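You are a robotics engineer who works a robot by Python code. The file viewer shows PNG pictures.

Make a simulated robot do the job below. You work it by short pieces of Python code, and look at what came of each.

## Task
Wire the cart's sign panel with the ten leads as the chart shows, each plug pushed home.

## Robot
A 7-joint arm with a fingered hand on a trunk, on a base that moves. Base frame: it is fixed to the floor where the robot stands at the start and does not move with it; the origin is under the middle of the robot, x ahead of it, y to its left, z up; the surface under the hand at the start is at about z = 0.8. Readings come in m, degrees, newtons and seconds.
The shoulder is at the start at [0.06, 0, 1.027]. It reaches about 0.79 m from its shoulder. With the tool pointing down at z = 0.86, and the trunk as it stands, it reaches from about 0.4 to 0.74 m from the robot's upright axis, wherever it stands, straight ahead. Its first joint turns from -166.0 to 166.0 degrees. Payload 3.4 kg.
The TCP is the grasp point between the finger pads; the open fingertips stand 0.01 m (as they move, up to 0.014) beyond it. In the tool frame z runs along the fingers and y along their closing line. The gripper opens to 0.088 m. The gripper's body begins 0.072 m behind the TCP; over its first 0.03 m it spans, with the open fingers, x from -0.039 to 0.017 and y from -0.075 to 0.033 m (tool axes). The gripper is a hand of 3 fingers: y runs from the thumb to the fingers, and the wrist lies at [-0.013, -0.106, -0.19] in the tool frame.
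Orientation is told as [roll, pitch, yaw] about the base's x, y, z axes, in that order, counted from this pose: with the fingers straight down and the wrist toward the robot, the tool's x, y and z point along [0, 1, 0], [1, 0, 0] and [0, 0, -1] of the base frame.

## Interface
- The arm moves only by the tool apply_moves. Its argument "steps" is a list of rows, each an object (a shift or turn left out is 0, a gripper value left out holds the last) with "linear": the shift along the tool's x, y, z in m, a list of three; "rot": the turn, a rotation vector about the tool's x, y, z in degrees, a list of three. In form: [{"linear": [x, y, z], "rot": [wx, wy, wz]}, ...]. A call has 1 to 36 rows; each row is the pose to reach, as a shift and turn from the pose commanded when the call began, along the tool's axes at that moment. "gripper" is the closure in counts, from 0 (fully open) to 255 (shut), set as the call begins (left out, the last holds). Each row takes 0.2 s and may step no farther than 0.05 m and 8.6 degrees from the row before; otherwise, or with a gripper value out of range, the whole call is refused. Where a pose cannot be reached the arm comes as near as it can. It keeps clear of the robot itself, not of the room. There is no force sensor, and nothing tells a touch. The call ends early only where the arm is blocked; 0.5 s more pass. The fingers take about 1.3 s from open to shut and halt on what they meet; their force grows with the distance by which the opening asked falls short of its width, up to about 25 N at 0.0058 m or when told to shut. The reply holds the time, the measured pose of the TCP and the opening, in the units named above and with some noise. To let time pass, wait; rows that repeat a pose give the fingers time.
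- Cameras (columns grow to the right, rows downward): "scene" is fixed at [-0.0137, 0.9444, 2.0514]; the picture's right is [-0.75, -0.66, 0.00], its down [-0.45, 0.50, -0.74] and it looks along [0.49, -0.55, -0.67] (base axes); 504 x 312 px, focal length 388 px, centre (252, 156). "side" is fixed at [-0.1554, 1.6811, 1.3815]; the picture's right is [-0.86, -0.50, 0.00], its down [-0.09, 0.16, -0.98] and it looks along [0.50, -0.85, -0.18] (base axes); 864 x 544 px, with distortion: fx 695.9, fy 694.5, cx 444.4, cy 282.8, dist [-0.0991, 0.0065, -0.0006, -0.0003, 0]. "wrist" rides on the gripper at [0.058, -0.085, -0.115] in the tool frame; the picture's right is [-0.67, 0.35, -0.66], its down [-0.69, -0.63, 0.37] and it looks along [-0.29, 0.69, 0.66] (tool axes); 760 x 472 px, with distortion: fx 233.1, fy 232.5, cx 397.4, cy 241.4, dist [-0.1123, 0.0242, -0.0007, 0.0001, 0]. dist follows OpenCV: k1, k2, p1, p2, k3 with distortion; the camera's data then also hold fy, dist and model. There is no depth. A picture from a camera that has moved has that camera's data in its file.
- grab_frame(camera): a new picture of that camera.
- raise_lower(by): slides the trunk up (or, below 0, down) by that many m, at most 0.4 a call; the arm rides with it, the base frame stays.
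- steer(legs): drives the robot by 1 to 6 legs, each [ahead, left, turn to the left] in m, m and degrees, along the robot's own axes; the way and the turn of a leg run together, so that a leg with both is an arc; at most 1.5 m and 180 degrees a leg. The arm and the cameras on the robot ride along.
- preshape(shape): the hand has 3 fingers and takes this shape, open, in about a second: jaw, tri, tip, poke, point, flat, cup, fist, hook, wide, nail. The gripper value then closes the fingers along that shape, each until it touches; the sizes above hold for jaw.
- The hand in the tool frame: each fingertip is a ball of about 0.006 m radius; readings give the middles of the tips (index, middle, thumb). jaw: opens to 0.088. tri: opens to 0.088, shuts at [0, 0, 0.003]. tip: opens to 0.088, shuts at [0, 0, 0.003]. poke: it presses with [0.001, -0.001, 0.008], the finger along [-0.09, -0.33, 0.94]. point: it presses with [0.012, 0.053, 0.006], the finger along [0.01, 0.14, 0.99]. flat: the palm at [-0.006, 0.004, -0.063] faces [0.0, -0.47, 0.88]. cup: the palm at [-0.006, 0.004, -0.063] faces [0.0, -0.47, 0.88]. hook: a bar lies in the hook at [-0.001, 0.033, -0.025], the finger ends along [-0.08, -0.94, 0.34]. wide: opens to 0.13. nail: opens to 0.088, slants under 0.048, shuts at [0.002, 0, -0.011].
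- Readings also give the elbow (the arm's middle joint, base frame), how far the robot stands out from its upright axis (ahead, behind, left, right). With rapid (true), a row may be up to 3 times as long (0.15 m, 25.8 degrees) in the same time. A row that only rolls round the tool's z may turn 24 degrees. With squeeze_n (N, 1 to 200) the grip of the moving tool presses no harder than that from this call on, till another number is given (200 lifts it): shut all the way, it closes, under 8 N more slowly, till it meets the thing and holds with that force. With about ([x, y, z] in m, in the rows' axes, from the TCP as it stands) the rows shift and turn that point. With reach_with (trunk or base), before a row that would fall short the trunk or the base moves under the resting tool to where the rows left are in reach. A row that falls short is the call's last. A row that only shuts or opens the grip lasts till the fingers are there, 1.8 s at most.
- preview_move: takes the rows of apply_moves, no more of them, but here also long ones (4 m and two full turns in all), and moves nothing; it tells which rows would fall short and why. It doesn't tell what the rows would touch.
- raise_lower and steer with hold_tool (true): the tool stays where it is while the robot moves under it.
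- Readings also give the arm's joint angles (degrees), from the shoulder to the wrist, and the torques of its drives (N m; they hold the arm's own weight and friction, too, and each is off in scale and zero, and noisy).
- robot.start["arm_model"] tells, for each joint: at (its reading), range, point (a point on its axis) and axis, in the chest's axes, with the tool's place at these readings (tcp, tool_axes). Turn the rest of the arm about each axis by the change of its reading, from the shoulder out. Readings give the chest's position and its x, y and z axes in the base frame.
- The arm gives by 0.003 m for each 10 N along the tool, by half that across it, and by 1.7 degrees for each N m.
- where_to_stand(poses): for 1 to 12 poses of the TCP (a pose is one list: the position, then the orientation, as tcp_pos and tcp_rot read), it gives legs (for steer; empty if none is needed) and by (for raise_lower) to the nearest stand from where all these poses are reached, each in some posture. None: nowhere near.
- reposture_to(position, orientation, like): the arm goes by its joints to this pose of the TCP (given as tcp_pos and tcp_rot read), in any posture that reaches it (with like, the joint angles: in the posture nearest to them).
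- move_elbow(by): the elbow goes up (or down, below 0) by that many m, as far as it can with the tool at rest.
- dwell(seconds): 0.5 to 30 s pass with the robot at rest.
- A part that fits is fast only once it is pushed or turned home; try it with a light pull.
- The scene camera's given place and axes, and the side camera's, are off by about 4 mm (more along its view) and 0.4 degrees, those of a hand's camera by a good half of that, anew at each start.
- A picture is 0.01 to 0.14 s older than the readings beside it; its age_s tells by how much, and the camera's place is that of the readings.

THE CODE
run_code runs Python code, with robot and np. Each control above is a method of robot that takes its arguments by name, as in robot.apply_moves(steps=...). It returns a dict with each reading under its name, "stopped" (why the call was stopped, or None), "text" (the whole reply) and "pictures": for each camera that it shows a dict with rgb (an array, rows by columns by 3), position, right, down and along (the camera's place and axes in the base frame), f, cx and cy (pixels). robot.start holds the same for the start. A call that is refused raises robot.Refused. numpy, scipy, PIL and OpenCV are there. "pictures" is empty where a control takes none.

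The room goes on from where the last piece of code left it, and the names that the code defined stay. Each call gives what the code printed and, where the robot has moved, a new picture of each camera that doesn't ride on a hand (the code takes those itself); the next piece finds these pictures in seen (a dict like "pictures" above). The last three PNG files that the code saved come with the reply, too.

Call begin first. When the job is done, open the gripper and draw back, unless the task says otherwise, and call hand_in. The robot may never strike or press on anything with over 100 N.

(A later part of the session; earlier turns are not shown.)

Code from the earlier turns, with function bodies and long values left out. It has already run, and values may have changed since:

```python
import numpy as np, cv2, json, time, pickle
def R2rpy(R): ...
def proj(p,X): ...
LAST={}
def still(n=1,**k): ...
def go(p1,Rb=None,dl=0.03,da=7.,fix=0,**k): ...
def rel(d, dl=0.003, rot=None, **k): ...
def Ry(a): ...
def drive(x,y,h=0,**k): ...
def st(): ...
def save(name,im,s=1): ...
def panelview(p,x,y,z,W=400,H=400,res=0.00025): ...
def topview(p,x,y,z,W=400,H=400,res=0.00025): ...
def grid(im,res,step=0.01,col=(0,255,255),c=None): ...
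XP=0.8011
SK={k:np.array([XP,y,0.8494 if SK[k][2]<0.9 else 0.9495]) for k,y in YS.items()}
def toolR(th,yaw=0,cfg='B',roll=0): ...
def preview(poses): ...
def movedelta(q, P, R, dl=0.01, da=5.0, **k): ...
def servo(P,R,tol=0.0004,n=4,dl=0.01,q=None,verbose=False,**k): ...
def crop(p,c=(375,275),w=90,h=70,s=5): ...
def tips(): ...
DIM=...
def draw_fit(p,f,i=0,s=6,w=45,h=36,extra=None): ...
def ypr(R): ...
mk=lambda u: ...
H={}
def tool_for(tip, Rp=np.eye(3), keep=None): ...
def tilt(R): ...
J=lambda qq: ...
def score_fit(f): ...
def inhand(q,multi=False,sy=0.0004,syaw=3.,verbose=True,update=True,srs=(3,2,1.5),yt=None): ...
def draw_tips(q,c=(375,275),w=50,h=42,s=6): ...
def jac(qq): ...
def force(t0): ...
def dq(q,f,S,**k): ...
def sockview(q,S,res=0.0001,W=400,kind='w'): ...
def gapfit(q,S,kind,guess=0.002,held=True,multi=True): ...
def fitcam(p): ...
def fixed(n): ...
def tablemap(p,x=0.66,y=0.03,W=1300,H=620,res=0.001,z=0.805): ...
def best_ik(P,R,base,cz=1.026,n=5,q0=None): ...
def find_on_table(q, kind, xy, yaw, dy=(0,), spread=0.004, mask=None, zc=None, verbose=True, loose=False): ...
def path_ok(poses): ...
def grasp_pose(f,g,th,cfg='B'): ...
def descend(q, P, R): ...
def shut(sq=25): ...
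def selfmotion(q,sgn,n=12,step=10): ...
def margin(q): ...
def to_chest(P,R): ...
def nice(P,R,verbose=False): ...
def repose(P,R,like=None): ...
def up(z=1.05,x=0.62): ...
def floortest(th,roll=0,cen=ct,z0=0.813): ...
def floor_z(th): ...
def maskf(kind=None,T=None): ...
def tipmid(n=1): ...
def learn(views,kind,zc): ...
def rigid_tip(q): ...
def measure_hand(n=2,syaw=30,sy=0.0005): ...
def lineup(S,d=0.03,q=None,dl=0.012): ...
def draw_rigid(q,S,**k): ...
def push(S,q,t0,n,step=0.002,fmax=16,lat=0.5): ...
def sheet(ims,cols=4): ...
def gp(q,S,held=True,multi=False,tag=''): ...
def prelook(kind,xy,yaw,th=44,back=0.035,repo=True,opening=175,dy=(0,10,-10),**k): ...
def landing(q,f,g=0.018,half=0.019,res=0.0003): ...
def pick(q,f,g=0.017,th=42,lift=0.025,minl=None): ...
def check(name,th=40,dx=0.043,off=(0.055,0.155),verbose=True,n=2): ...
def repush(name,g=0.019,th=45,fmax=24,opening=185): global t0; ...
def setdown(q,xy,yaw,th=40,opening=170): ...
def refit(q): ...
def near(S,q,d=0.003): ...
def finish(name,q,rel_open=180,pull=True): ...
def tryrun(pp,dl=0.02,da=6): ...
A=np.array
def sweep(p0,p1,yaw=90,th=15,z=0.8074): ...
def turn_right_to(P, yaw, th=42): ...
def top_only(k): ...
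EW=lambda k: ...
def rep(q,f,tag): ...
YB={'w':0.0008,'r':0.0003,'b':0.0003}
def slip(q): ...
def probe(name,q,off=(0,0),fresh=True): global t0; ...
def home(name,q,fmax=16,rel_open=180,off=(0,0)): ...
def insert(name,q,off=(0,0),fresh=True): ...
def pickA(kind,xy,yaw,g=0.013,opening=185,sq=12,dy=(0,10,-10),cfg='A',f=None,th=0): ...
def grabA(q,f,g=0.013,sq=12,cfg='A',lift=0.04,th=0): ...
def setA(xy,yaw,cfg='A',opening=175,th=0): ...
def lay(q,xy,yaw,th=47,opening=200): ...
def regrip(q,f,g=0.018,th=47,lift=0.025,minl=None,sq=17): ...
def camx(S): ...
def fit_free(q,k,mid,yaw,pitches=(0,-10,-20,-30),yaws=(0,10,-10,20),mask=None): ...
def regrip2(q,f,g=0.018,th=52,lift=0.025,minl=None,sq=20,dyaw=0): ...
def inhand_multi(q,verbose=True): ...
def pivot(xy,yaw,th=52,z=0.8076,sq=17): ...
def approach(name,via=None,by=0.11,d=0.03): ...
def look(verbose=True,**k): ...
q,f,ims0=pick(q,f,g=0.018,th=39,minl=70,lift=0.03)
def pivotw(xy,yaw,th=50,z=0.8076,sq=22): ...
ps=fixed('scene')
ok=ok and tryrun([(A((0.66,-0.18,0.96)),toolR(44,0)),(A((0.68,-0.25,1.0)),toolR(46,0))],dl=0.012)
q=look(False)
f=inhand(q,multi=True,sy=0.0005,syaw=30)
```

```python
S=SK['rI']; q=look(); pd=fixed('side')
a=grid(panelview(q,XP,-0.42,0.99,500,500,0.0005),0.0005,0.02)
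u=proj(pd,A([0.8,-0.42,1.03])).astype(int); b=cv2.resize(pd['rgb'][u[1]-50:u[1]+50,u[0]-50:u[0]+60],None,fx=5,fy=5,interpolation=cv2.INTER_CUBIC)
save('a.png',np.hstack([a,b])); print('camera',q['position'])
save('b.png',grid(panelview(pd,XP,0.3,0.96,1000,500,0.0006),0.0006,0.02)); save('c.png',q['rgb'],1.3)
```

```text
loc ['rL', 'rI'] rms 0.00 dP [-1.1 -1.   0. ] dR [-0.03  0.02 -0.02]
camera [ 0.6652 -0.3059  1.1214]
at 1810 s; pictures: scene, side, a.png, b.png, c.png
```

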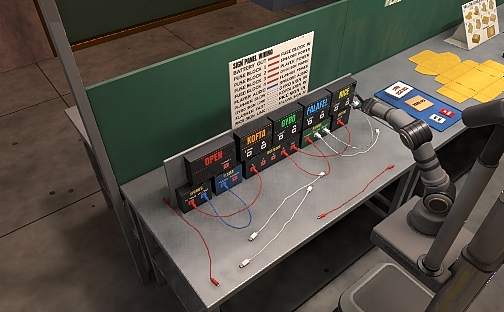

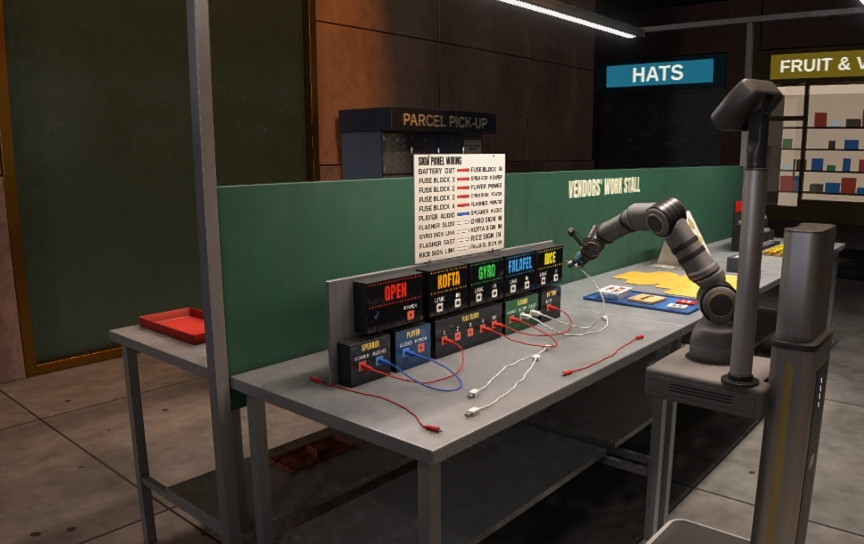

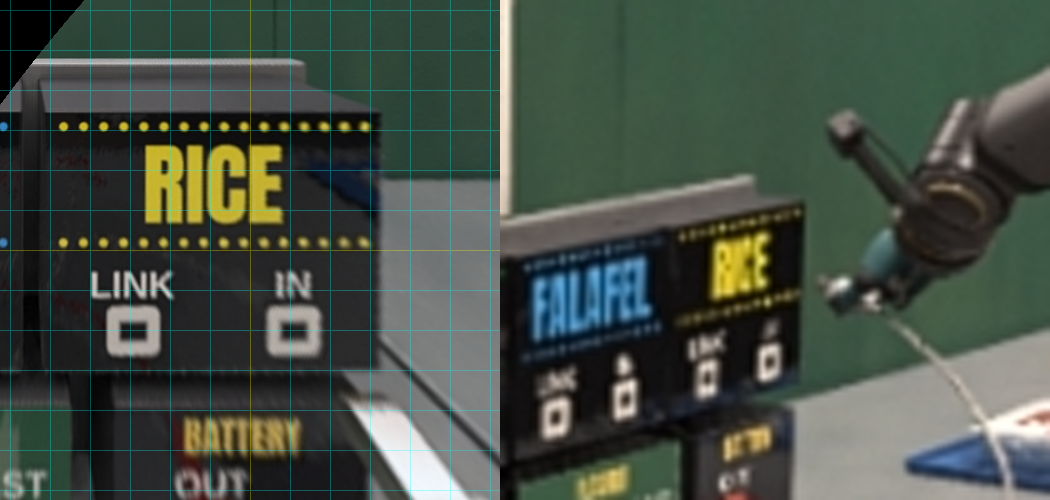

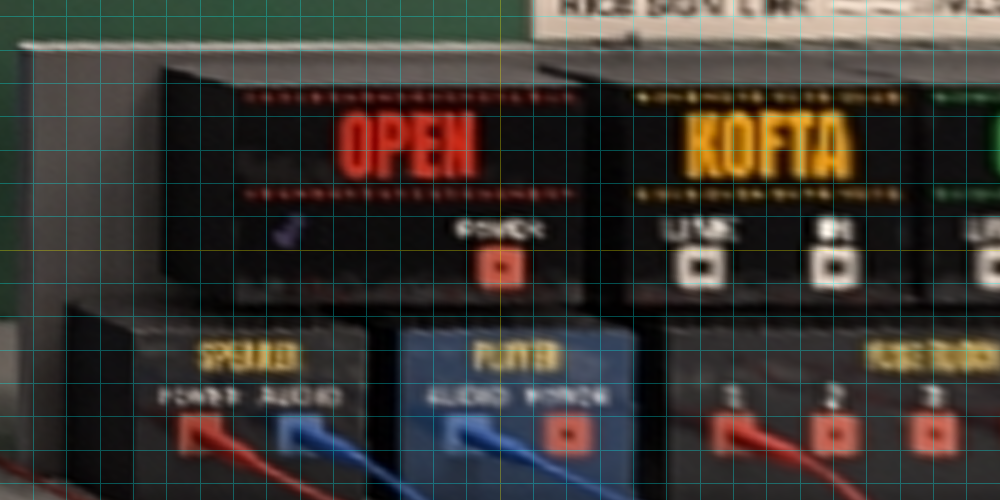

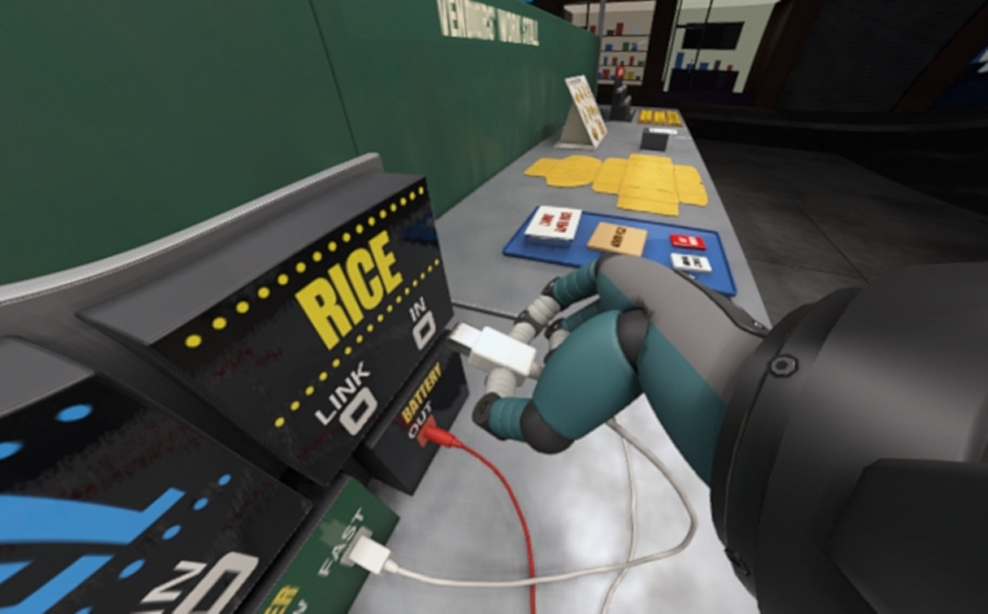

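```python
go((0.70,-0.43,0.97),toolR(36,0),dl=0.012); drive(0.11,-0.33,hold_tool=True)
q,f=measure_hand(1); q,f=lineup(S,0.075,q); ims=[draw_fit(f['p'],f,s=5,w=42,h=32)]
q,f=lineup(S,0.06,q); ims+=[draw_fit(f['p'],f,s=5,w=42,h=32),sockview(q,S,W=320,kind='w')]; st(); print(q['nob'],camx(S))
save('a.png',np.hstack(ims)); save('b.png',q['rgb'],1.3)
```

```text
plug tip [ 0.7245 -0.4298  0.9892] ypr [  8.3 -15.6   0.7] grip [ 3.8 -0.9 -9.2] n 101 92 rms 0.25 dil -0.01
 plug tip [ 0.725  -0.445   0.9461] ypr [-6.6  6.7  1.7] grip [ 3.  -1.  -9.7] n 103 94 rms 0.23 dil -0.10
 tilt 27.5 rpy [ 27.5  -4.2 -91.9] tips [ 0.0039  0.0096 -0.0097  0.0028 -0.0145 -0.0104]
 plug tip [ 0.7413 -0.4416  0.9506] ypr [ 1.7 -1.9 -0.5] grip [ 3.2 -0.9 -9.6] n 98 86 rms 0.25 dil -0.06
 tilt 25.6 rpy [ 25.8  -3.8 -93.4] tips [ 0.0039  0.0096 -0.0097  0.0028 -0.0145 -0.0104]
t 1819.5 tcpT [ 0.7134 -0.4441  0.9397] rpyT [ 27.5  -4.1 -91.8] w 0.0095 q [-22.6, 33.0, -28.5, 86.5, 141.0, -46.4, -55.1] base [ 0.108 -0.338 -0.05 ] chestz 0.9939
['rL', 'rI'] 0.008325207089803
at 1820 s; pictures: scene, side, a.png, b.png
```

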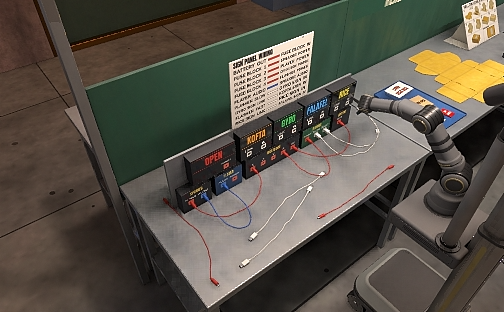

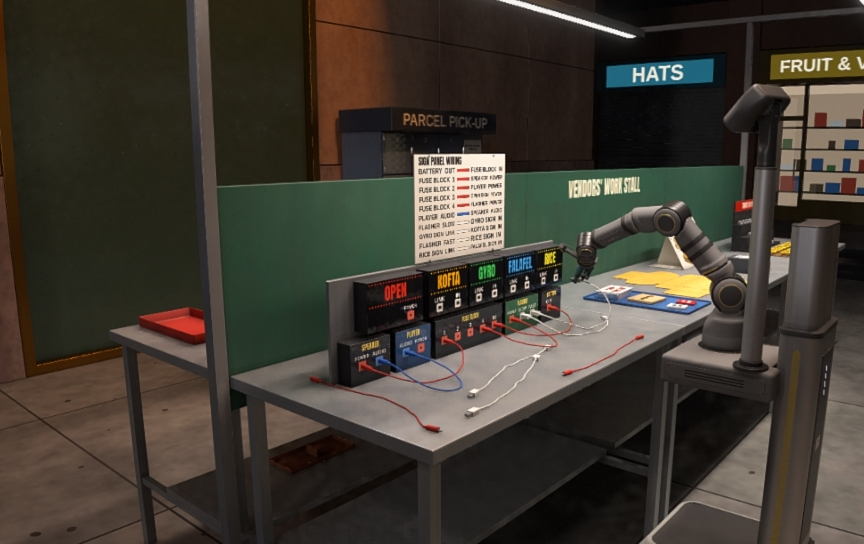

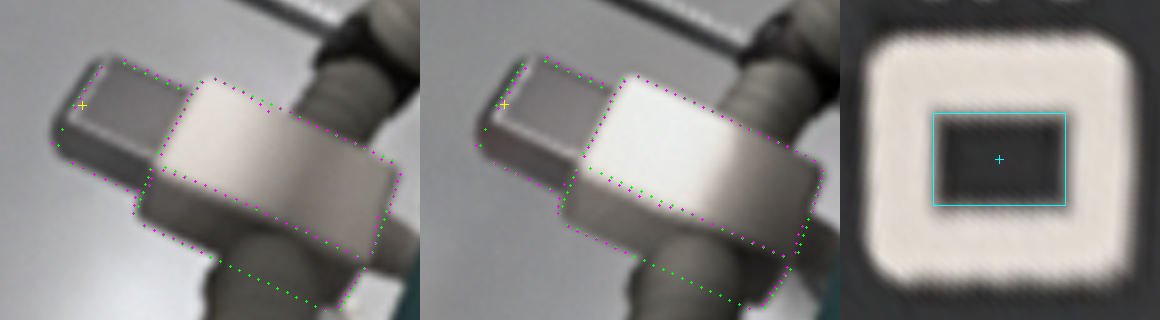

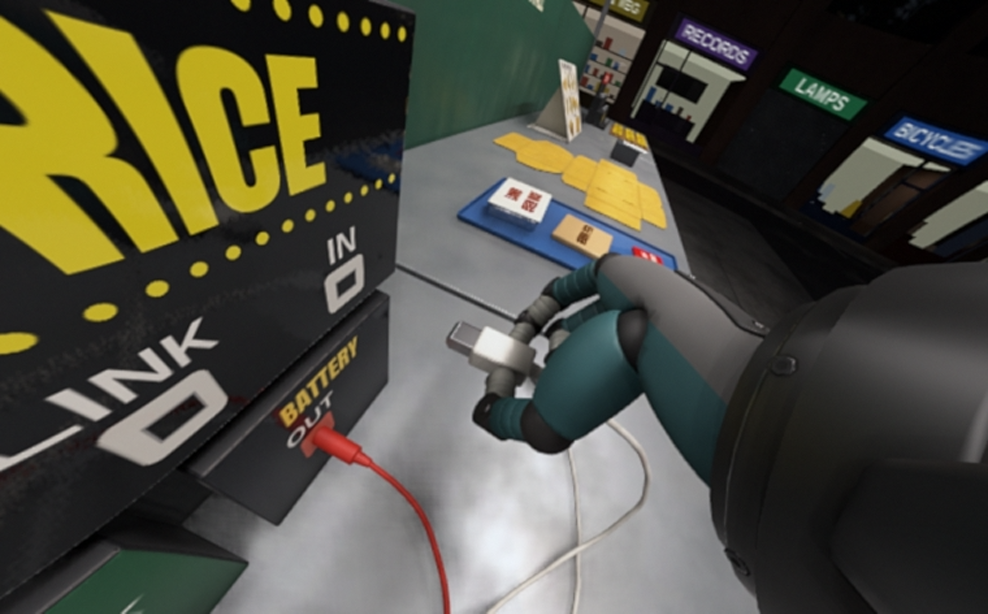

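```python
src='''
def remeasure(q=None):
    q=look(False); H['ys'].append(tipmid()[1]); H['yt']=float(np.mean(H['ys'][-6:]))+YB[H['kind']]
    f=inhand_multi(q,False) if H['kind']!='w' else inhand(q,multi=True,sy=0.0005,syaw=30,verbose=False)
    print('  t %.0f'%LAST['t'],'rpy',R2rpy(tool_for(SK['f1'])[1]).round(1),'cam %.3f'%camx(SK['f1']),f['n'],f['inl'],'rms %.2f'%f['rms']); return q,f
def unsag(y,q,th=40,want=43,zb=0.929):
    k=H['kind']; tl=DIM[k]['tl']; hh={'w':0.00375,'r':0.0027,'b':0.0018}[k]; R=toolR(th,0); tip=H['c']+H['R'][:,0]*tl
    T=A([XP+0.0035,y,0.9205]); q=servo(T-[0.02,0,0]-R@tip,R,q=q,n=2,tol=0.001); q=servo(T-[0.007,0,0]-R@tip,R,q=q,n=2,tol=0.0008,dl=0.005)
    t0=np.array(LAST['joint torques']); ims=[crop(q,(372,268),45,35,4)]
    rel([0.007,0,0],0.002); q=look(False); print(' in',(rigid_tip(q)-T)*1000,force(t0).round(1),q['nob']); ims.append(crop(q,(372,268),45,35,4))
    pz=(q['tcp']+q['R']@(H['c']-H['R'][:,0]*H['g']))[2]; L=H['g']+tl
    dz=zb-hh+L*np.sin(np.radians(want-th))-pz
    rel([0,0,dz],0.002); q=look(False); print(' raised %.1f'%(dz*1000),force(t0).round(1)); ims.append(crop(q,(372,268),45,35,4))
    rel([-0.012,0,0],0.003)
    a=want-tilt(tool_for(SK['f1'])[1]); G=H['c']-H['R'][:,0]*H['g']; H['R']=Ry(-a)@H['R']; H['c']=G+H['R'][:,0]*H['g']
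    return q,ims
'''
open('lib25.py','w').write(src); exec(src)
q,f=remeasure()
# sign test of the model update
Rh=H['R'].copy(); H['R']=Ry(-10)@Rh; print('after -10:',tilt(tool_for(S)[1])); H['R']=Rh
q,ims=unsag(-0.445,q)
rel([-0.05,0,0.02],0.012); q,f=remeasure(); ims.append(draw_fit(f['p'],f,s=4,w=45,h=35)); save('a.png',np.hstack(ims))
```

```text
t 1820 rpy [ 24.4  -4.4 -87.7] cam 0.015 101 86 rms 0.29
after -10: 34.55838710218768
 in [-0.0122 -0.712  -0.3976] [ 0.3 -0.4  0.1] ['rL', 'rI']
 raised 14.2 [ 0.3 -0.2  0.2]
  t 1834 rpy [ 40.   -2.5 -94. ] cam 0.036 109 104 rms 0.20
at 1834 s; pictures: scene, side, a.png
```

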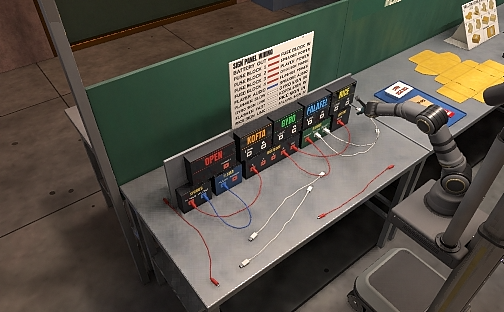

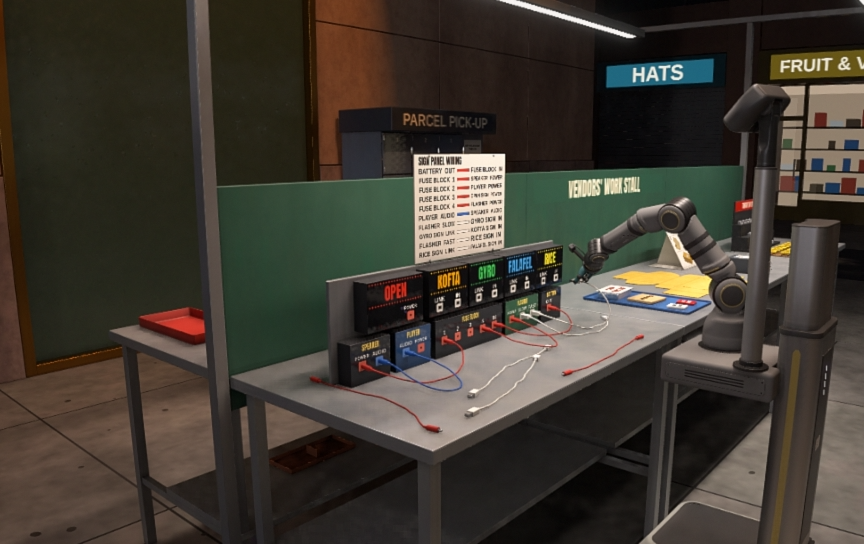

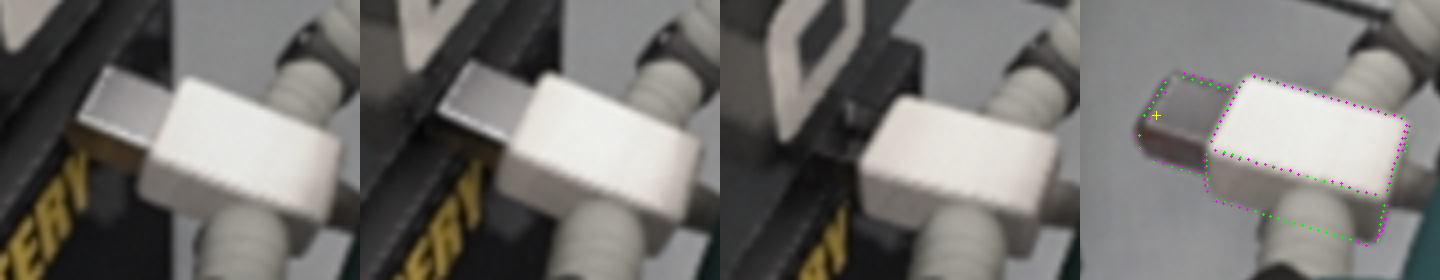

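```python
q,f=lineup(S,0.055,q); im0=draw_fit(f['p'],f,s=5,w=42,h=32); print(camx(S))
if camx(S)>0.025:
    ok,q,ims=insert('rI',q); save('a.png',np.hstack([im0]+ims)); st()
```

```text
plug tip [ 0.7458 -0.4421  0.9501] ypr [ 0.4 -1.1 -0.1] grip [ 2.1 -1.1 -9.3] n 108 103 rms 0.20 dil -0.02
 tilt 39.0 rpy [ 39.2  -2.4 -94.1] tips [ 0.003   0.01   -0.0098  0.0026 -0.0143 -0.011 ]
0.03397279724828817
 refit: side shift -0.15 mm, along sight 0.14 102
 near [-3.5  0.4  0.4] ['rL']
 probe (-1.7 0.2 1.6):0 (-0.9 -0.4 -0.0):0 (-0.1 0.6 0.7):-0 (0.8 0.5 -0.0):1 (1.7 0.1 0.8):1 (3.3 0.7 0.3):1 | slip [-1.4  0.1 -0.3] [ 2.4 -0.9 -2.3] 90 ['rL']
 depth:force 4.7:4 6.3:3 7.5:7 8.3:8 10.6:7 12.8:8 14.5:7 15.0:13 15.2:13 16.8:16 lat [-0.2  1.7] [16.  -0.9  0.6]
 gap 0.40 [ 2.4 -1.8  1.2] 77 62
 pull [-4.7  2.7 -2.6] gap 0.76 81; push [14.8  0.9 -0.2] gap 0.24 62; released: gap 0.77 [-0.2 -2.8  1.7] 73 64 1
rI gap [0.84, 0.8] [-0.9  0.4 -1.5] 100 93 []
HOME
t 1889.7 tcpT [ 0.7556 -0.5075  0.9859] rpyT [ 40.   0. -90.] w 0.0309 q [-7.3, 32.0, -21.9, 80.7, 140.4, -33.9, -56.9] base [ 0.108 -0.338 -0.05 ] chestz 0.9951
at 1890 s; pictures: scene, side
```

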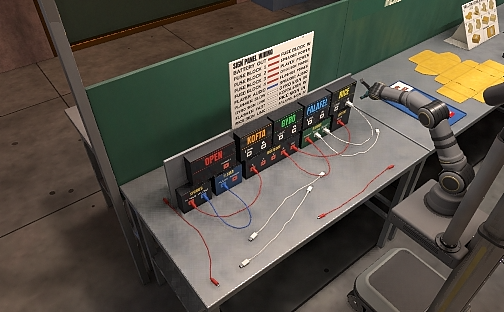

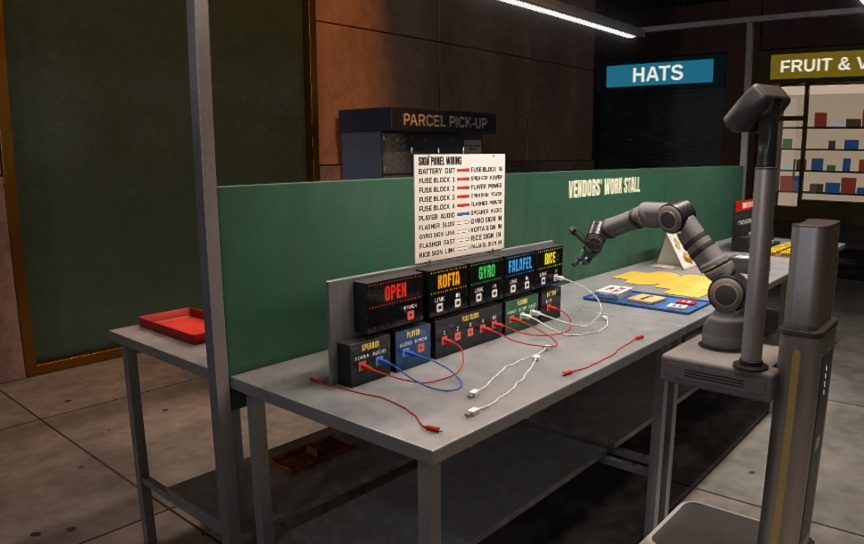

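```python
save('c.png',sheet([cv2.resize(i,(420,320)) if i.shape[1]!=420 else i for i in ([im0]+ims)],3))
up(1.08,0.62); drive(0.05,-0.42)
R=toolR(0,-44,'A'); repose(A((0.62,-0.56,1.03)),R); st()
q,f=pickA('w',(0.657,-0.541),-44,opening=172)
save('a.png',landing(q,f,0.013,0.019)); save('b.png',q['rgb'],1.3)
```

```text
t 1897.0 tcpT [ 0.6186 -0.5612  1.0296] rpyT [ 0.2 -0.1 46.1] w 0.0309 q [38.6, 42.2, 25.1, 46.8, 17.7, 79.3, -68.7] base [ 0.049 -0.418 -0.05 ] chestz 0.9953
 on table: mid [ 0.6583 -0.5421  0.8048] ypr [-40.6  -1.    4.1] n 106 91 rms 0.29
at 1900 s; pictures: scene, side, c.png, a.png, b.png
```

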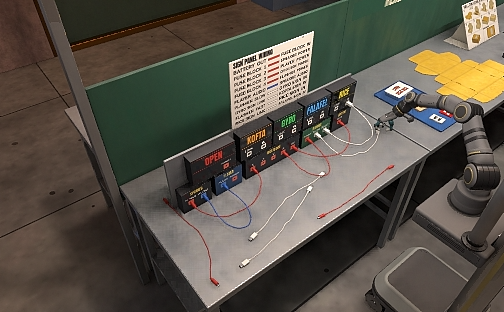

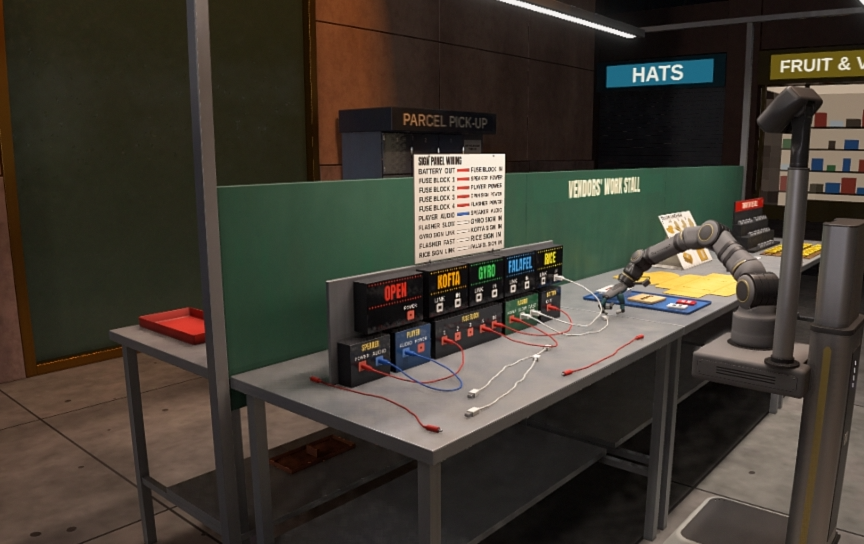

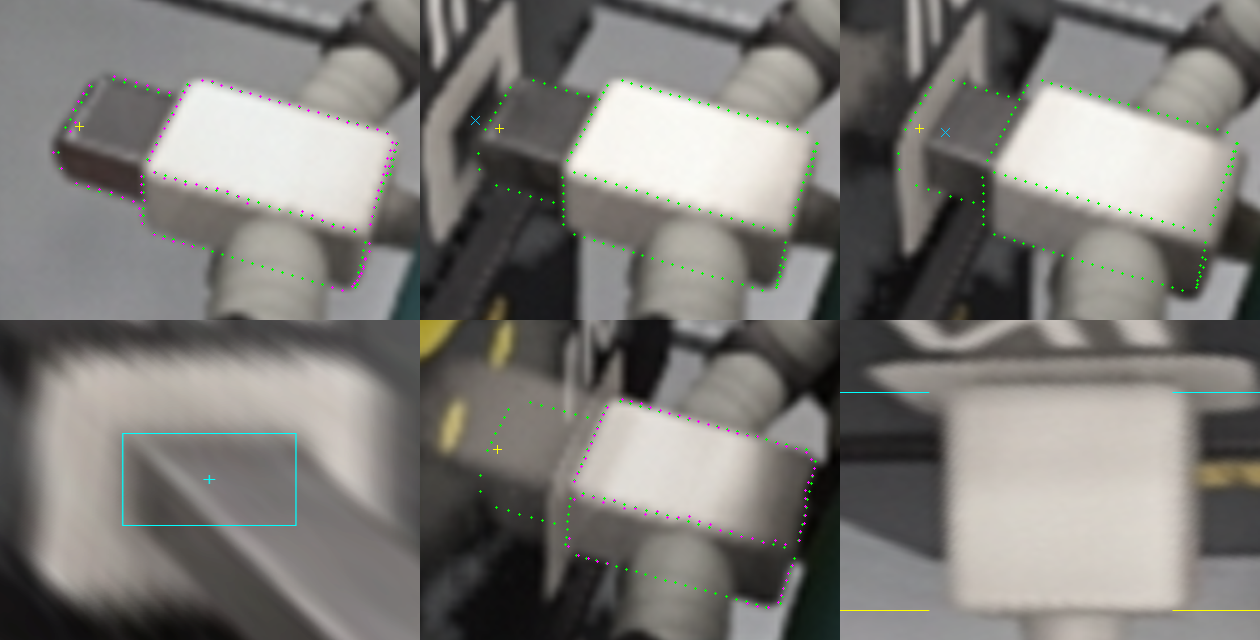

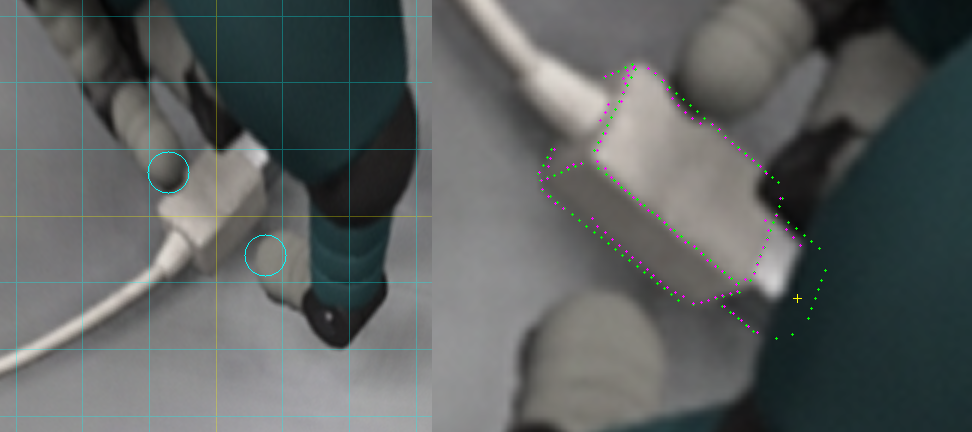

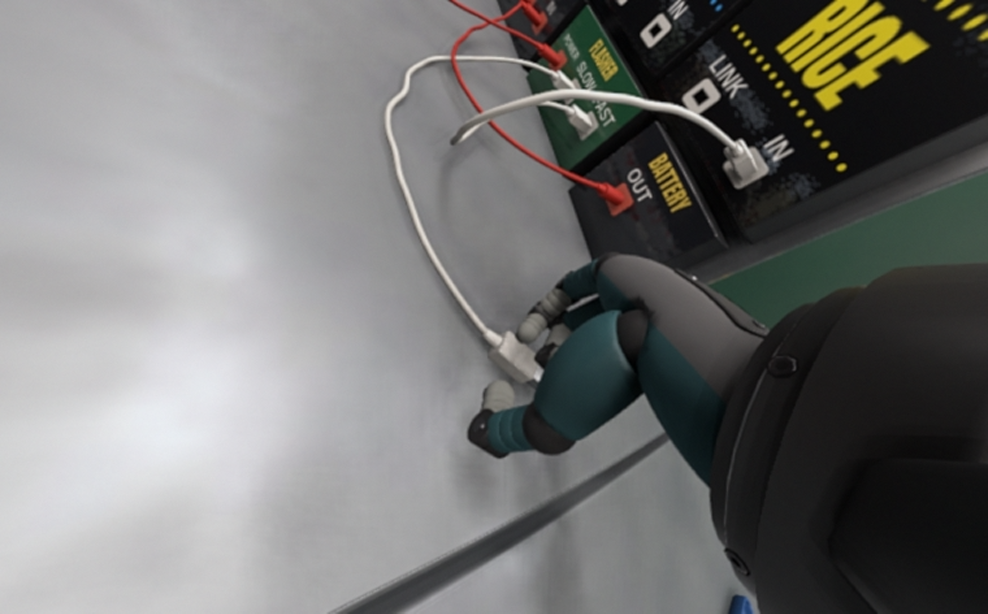

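```python
q,im=grabA(q,f,g=0.014)
ok=tryrun([(A((0.58,-0.55,0.85)),toolR(0,-80,'A')),(A((0.49,-0.47,0.86)),toolR(0,-125,'A'))],dl=0.015); st()
drive(-0.03,-0.28,hold_tool=True)
ok=ok and tryrun([(A((0.44,-0.33,0.87)),toolR(0,-165,'A'))],dl=0.015); st()
drive(-0.03,-0.12)
ps=fixed('scene'); save('b.png',tablemap(ps,0.62,-0.2,900,480,0.001)); st()
print(preview([(A((0.46,-0.12,0.86)),toolR(0,-200,'A')),(A((0.50,-0.08,0.81)),toolR(0,-230,'A'))])[:300])
```

```text
at grasp, off by [-0.1 -1.1 -0.3] 0
 width 0.0125
t 1917.5 tcpT [ 0.488  -0.4694  0.8609] rpyT [  0.4   0.3 -34.9] w 0.0114 q [-76.2, 16.6, -80.7, 133.4, -15.9, 13.2, 50.0] base [ 0.049 -0.418 -0.05 ] chestz 0.9941
t 1924.1 tcpT [ 0.4391 -0.3293  0.8693] rpyT [  0.    0.  -74.8] w 0.0114 q [-63.9, 39.1, -69.2, 111.3, 0.4, 43.7, 77.6] base [-0.035 -0.28  -0.05 ] chestz 0.9955
t 1925.8 tcpT [ 0.4433 -0.1684  0.8693] rpyT [ -0.1   0.1 -74.8] w 0.0114 q [-63.8, 39.1, -69.1, 111.3, 0.4, 43.6, 77.5] base [-0.029 -0.12   0.35 ] chestz 0.9955
every row is in reach
fingertips at the last pose, as now bent (base frame): [[0.469, -0.175, 0.82], [0.476, -0.161, 0.859], [0.491, -0.162, 0.821]]
at 1926 s; pictures: scene, side, b.png
```

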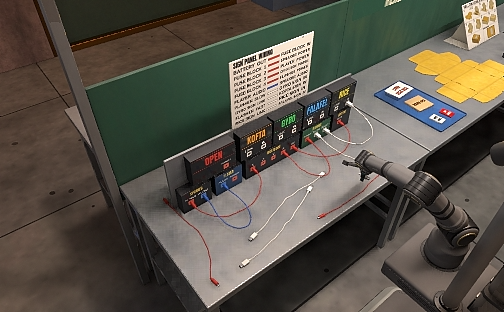

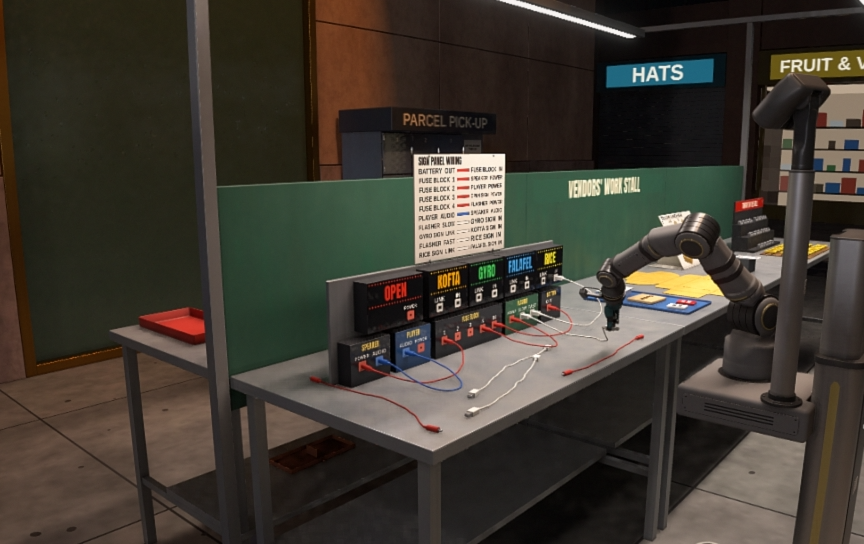

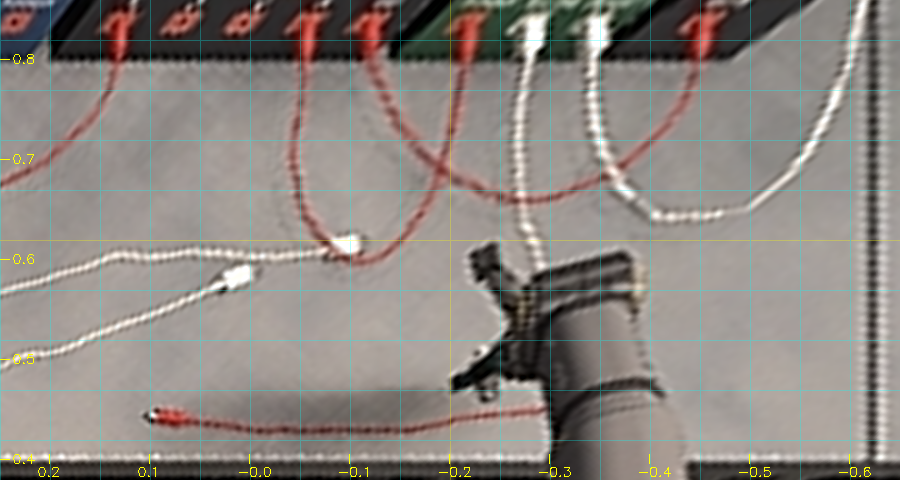

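```python
drive(0.0,0.03)
ok=tryrun([(A((0.48,-0.01,0.86)),toolR(0,-205,'A')),(A((0.505,-0.005,0.835)),toolR(0,-240,'A'))],dl=0.012); st()
if ok:
    setA((0.505,-0.005),-240,opening=165); up(1.0,0.6); ps=fixed('scene'); save('b.png',tablemap(ps,0.62,-0.1,900,480,0.001))
    q=look(); save('a.png',grid(topview(q,0.50,-0.02,0.803,600,500,0.0005),0.0005,0.02))
```

```text
t 1931.1 tcpT [ 0.506  -0.0046  0.8358] rpyT [   0.1    0.1 -150.3] w 0.0114 q [-30.5, 68.8, -59.5, 58.6, 28.0, 102.5, 131.8] base [-0.003  0.027  0.05 ] chestz 0.9937
SHORT [ 0.502  -0.0049  0.9563] [ 0.5044 -0.0047  1.    ]
t: 1940.2
tcp_pos: [0.4931, -0.0941, 0.9563]
tcp_rot: [0.2, 0.0, -160.3]
gripper_width: 0.0312
shape: nail
fingertips: [[0.0013, 0.0224, -0.0094], [-0.0068, -0.0028, -0.0402], [0.0, -0.0221, -0.0111]]
joint angles: [-18.7, 51.2, -34.8, 48.5, 2.8, 115.4, 138.7]
joint torques: [0.21, -11.33, -1.07, -4.26, -0.32, 0.4, 0.05]
elbow: [0.2849, 0.0314, 1.137]
out of reach, approached as far as the arm can: row 3 (row 3: joint 6 at its end (1 is at the shoulder); short by 0.019 m and 0.0 degrees)
joints allow a turn about the tool's z of: [0.0, -130.0]
trunk travel left (down, up): [-0.469, 0.121]
robo
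loc [] rms 0.00 dP [0. 0. 0.] dR [0. 0. 0.]
at 1941 s; pictures: scene, side, b.png, a.png
```

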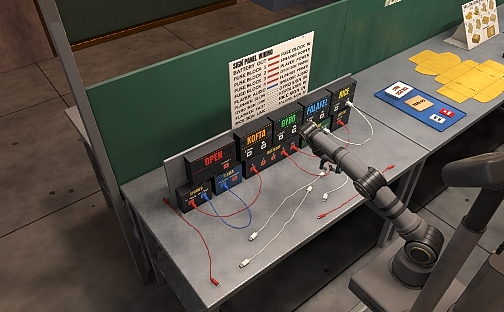

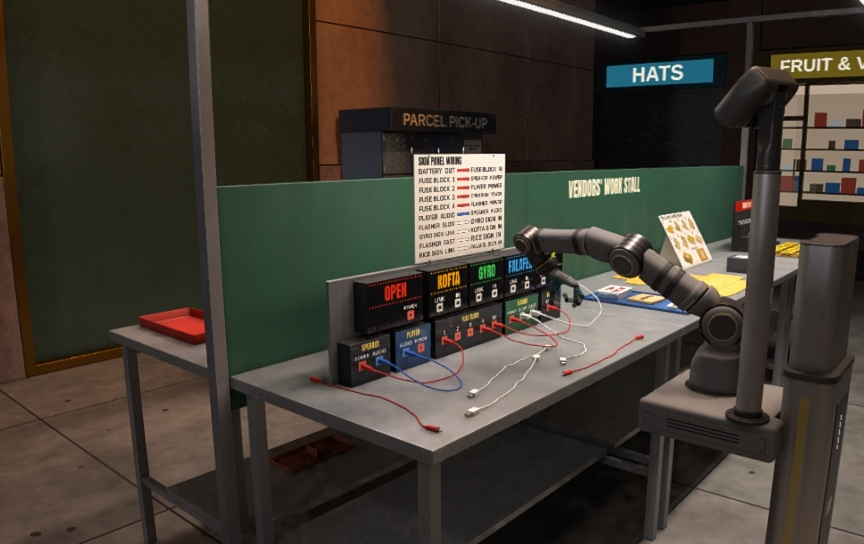

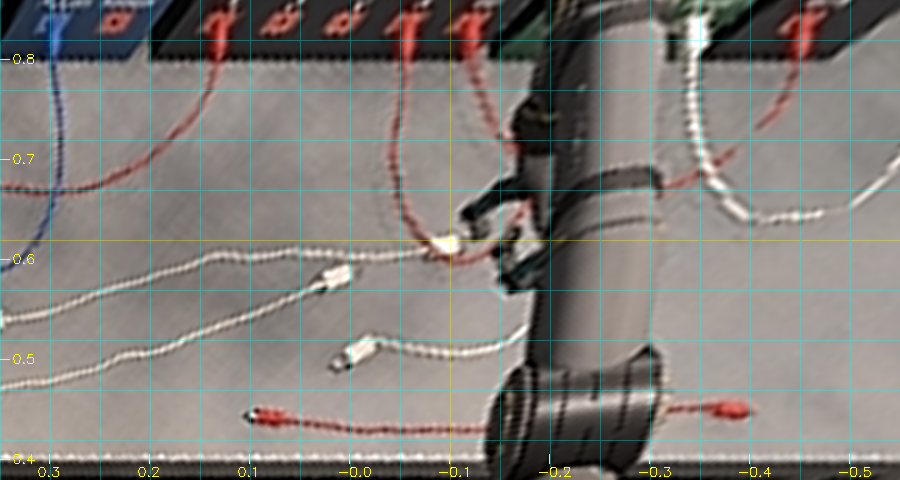

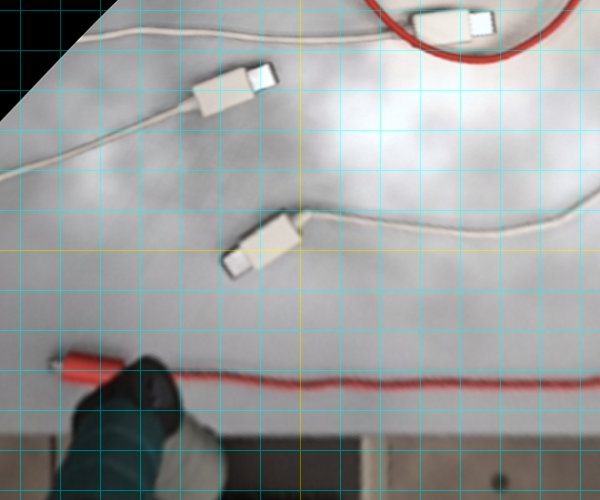

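```python
go((0.53,-0.02,0.97),toolR(0,-170,'A')); go((0.53,-0.02,1.03),toolR(0,-100,'A')); drive(-0.03,0.0)
q,f=prelook('w',(0.504,-0.005),123,th=42,opening=175); im0=landing(q,f,0.018,0.019)
q,f,ims0=pick(q,f,g=0.019,th=42,minl=70,lift=0.03)
save('a.png',im0); save('b.png',np.hstack(ims0)); print('tilt',tilt(tool_for(SK['rI'])[1]))
```

```text
loc ['f2', 'f3', 'kL', 'kI', 'gL'] rms 0.04 dP [-0.8  1.4  0.5] dR [-0.07 -0.09  0.04]
t 1951.5 tcpT [ 0.4881 -0.0177  0.8252] rpyT [42.  -0.1 33.2] w 0.0268 q [32.9, 51.4, 13.8, 80.5, 46.7, 67.4, -67.8] base [-0.03   0.001  0.05 ] chestz 0.9967
 on table: mid [ 0.5066 -0.0057  0.8056] ypr [123.8   0.6   0.5] n 116 108 rms 0.21
 at grasp, off by [ 0.1 -0.4  0.3] 6
 on table: mid [ 0.5042 -0.0025  0.8056] ypr [112.9   1.5  -0.8] n 107 104 rms 0.18
 plug tip [0.4936 0.0205 0.8343] ypr [116.6   1.5   0.4] grip [ 3.8 -0.4 -7.3] n 97 92 rms 0.22 dil -0.02
 width 0.013 tips [  2.6  12.   -9.7   1.9 -14.9 -10.9] pinch in plug frame [-22.2   0.7   1.1]
tilt 42.952536522171826
at 1961 s; pictures: scene, side, a.png, b.png
```

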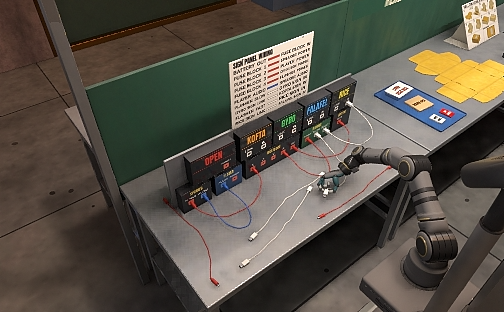

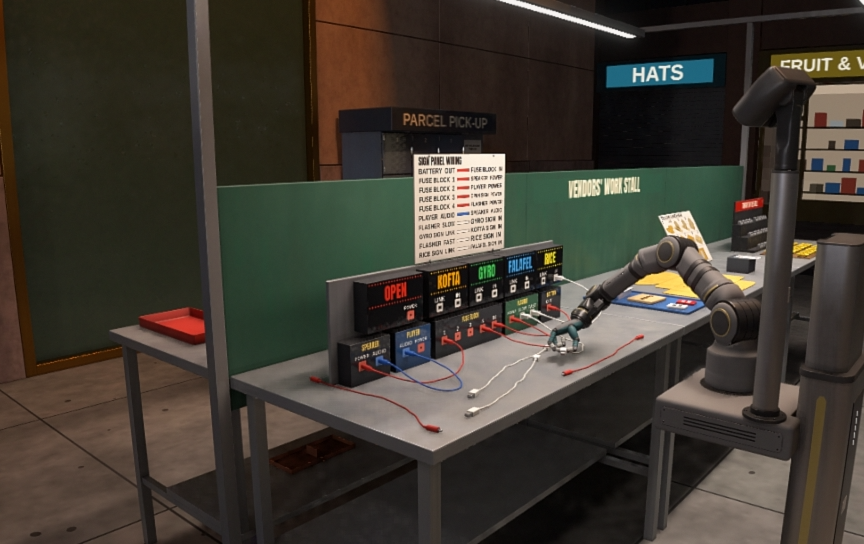

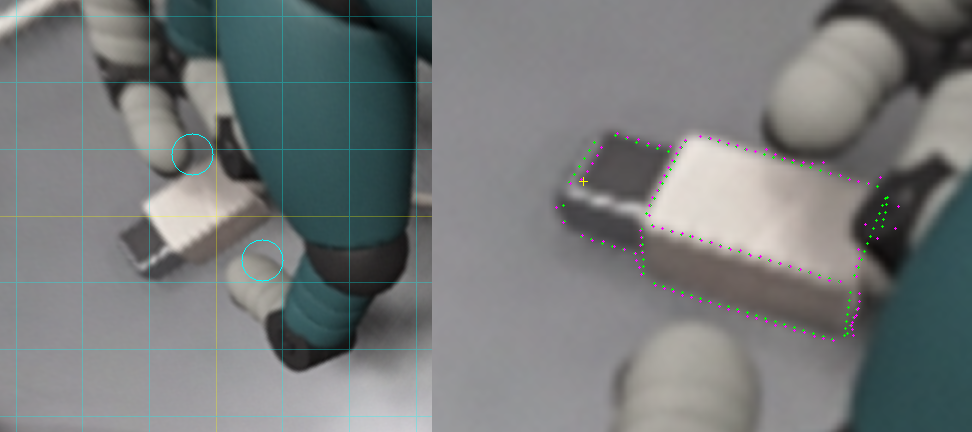

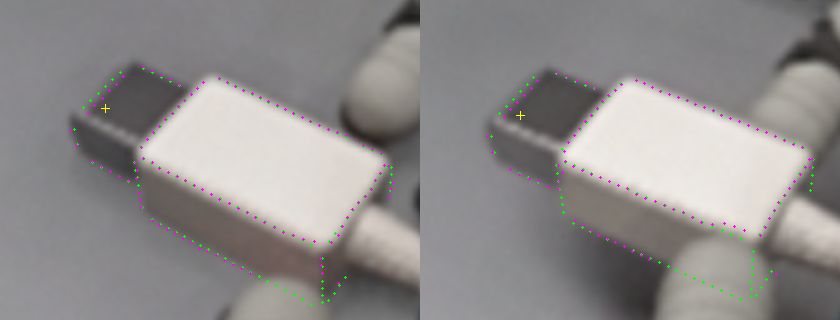

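```python
S=SK['gI']
ok=tryrun([(A((0.53,-0.03,0.89)),toolR(42,95)),(A((0.58,-0.05,0.93)),toolR(42,45))],dl=0.015)
drive(0.09,0.03,hold_tool=True)
ok=ok and tryrun([(A((0.68,-0.08,0.955)),toolR(42,0))],dl=0.015); drive(0.11,0.03,hold_tool=True); st()
q,f=remeasure(); q,f=lineup(S,0.07,q); ims=[draw_fit(f['p'],f,s=5,w=42,h=32)]
q,f=lineup(S,0.055,q); ims+=[draw_fit(f['p'],f,s=5,w=42,h=32),sockview(q,S,W=320,kind='w')]; print(q['nob'],camx(S))
save('a.png',np.hstack(ims)); save('b.png',q['rgb'],1.3)
```

```text
t 1973.9 tcpT [ 0.6804 -0.0788  0.953 ] rpyT [ 41.8   0.1 -90.2] w 0.0112 q [115.8, -68.5, 85.9, 110.5, 65.5, 32.9, 59.9] base [ 0.112  0.025 -0.25 ] chestz 0.9962
  t 1974 rpy [ 44.6  -2.2 -87. ] cam 0.061 96 90 rms 0.22
 plug tip [ 0.7309 -0.0812  0.9503] ypr [ 0.1 -0.3 -0.4] grip [ 2.2 -1.2 -9.5] n 96 88 rms 0.21 dil 0.02
 tilt 44.4 rpy [ 44.4  -1.8 -87.2] tips [ 0.0029  0.0107 -0.0104  0.0032 -0.015  -0.0116]
 plug tip [ 0.7459 -0.0813  0.9497] ypr [0.6 0.3 0.5] grip [ 2.3 -1.4 -9.8] n 97 87 rms 0.25 dil 0.01
 tilt 44.5 rpy [ 44.5  -2.4 -87.6] tips [ 0.0029  0.0107 -0.0104  0.0019 -0.015  -0.0117]
['f3', 'gL', 'gI', 'faL', 'faI', 'rL'] 0.05989246645456603
at 1978 s; pictures: scene, side, a.png, b.png
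```

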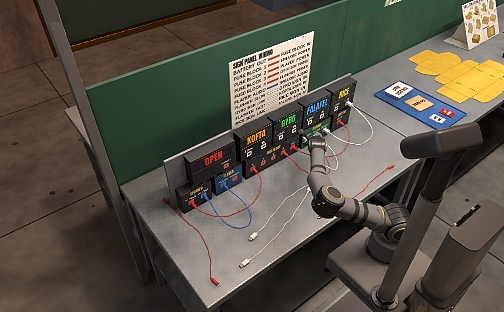

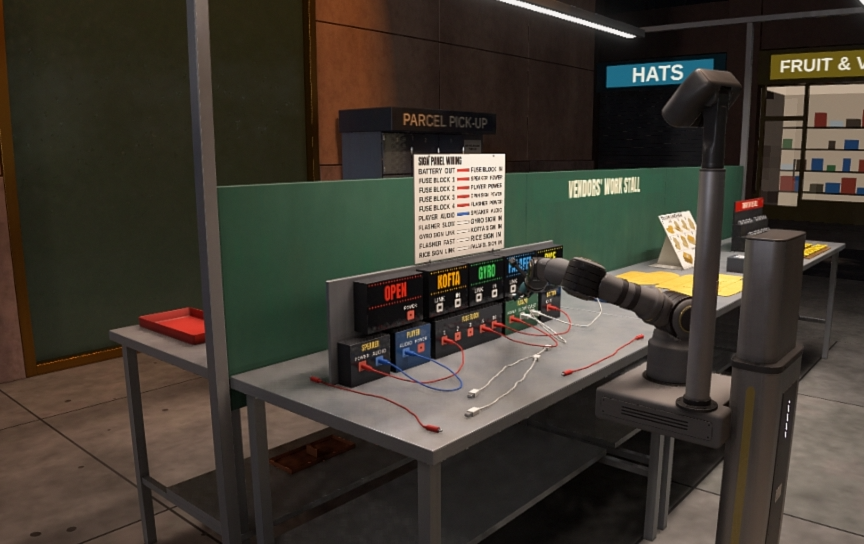

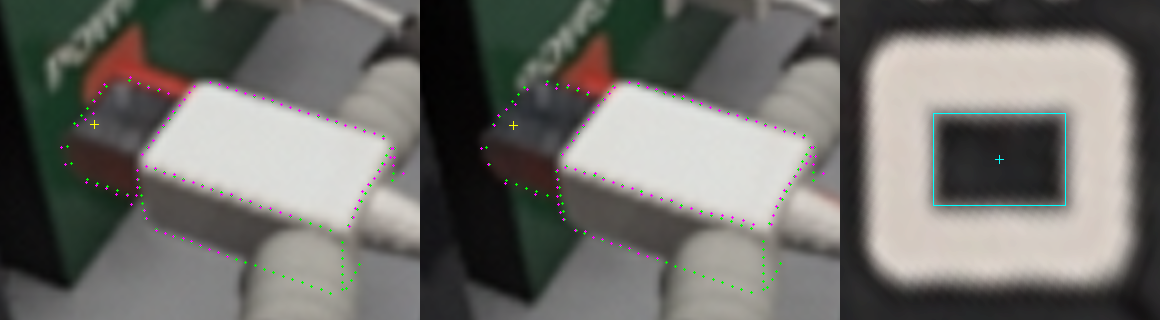

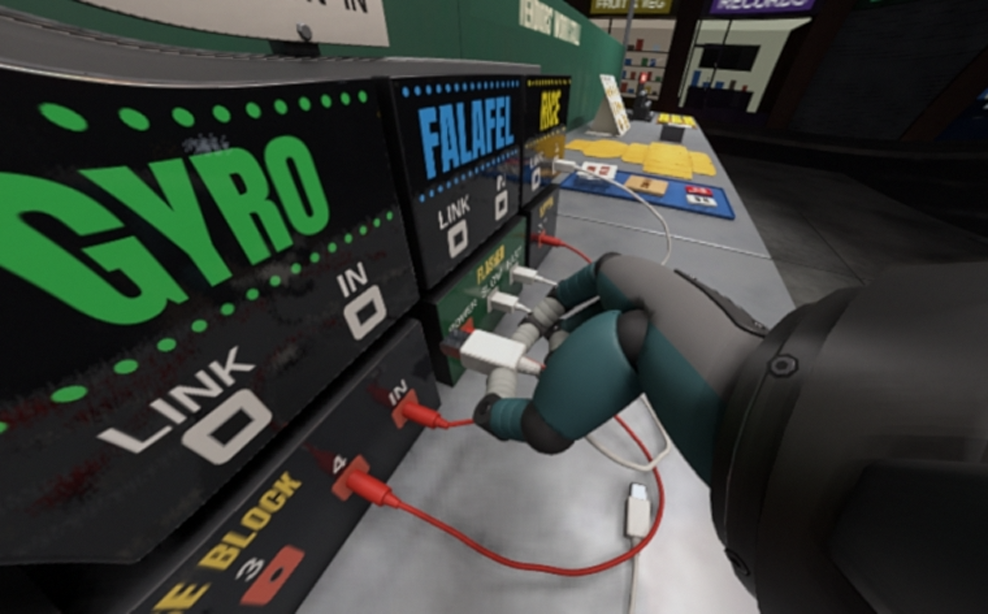

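```python
def show(ims,name='a.png'): save(name,sheet([cv2.copyMakeBorder(i,0,320-i.shape[0],0,420-i.shape[1],cv2.BORDER_CONSTANT) for i in ims],3))
ok,q,ims=insert('gI',q); show(ims); st()
```

```text
refit: side shift -0.08 mm, along sight 0.11 89
 near [-3.8  0.1  0.2] ['gL', 'faL']
 probe (-1.2 -0.5 -0.5):0 (-1.1 0.3 0.4):-0 (-0.1 0.4 -0.2):0 (1.2 -0.1 -0.5):1 (2.1 0.7 0.5):1 (4.1 -0.0 0.9):-1 | slip [-1.9  0.  -1.1] [-0.6 -2.1  2.9] 88 ['gL', 'faL']
 depth:force 5.0:1 5.6:4 8.2:6 8.7:6 9.7:10 12.9:5 13.4:8 15.6:8 16.6:10 17.1:15 lat [-0.6  0.9] [14.7 -0.5 -1.2]
 gap 0.81 [ 2.  -0.3 -1.4] 77 73
 pull [-3.5  2.3 -2.5] gap 0.88 77; push [16.2 -2.  -0.8] gap 0.56 76; released: gap 1.23 [-1.4 -0.9  0.9] 75 70 2
gI gap [2.11, 2.02] [-1.2 -2.5 -0.8] 104 96 []
HOME
t 2030.2 tcpT [ 0.7568 -0.1461  0.9871] rpyT [ 40.   0. -90.] w 0.0311 q [141.0, -62.5, 95.0, 82.5, 52.6, 37.4, 66.5] base [ 0.112  0.025 -0.25 ] chestz 0.9956
at 2030 s; pictures: scene, side, a.png
```

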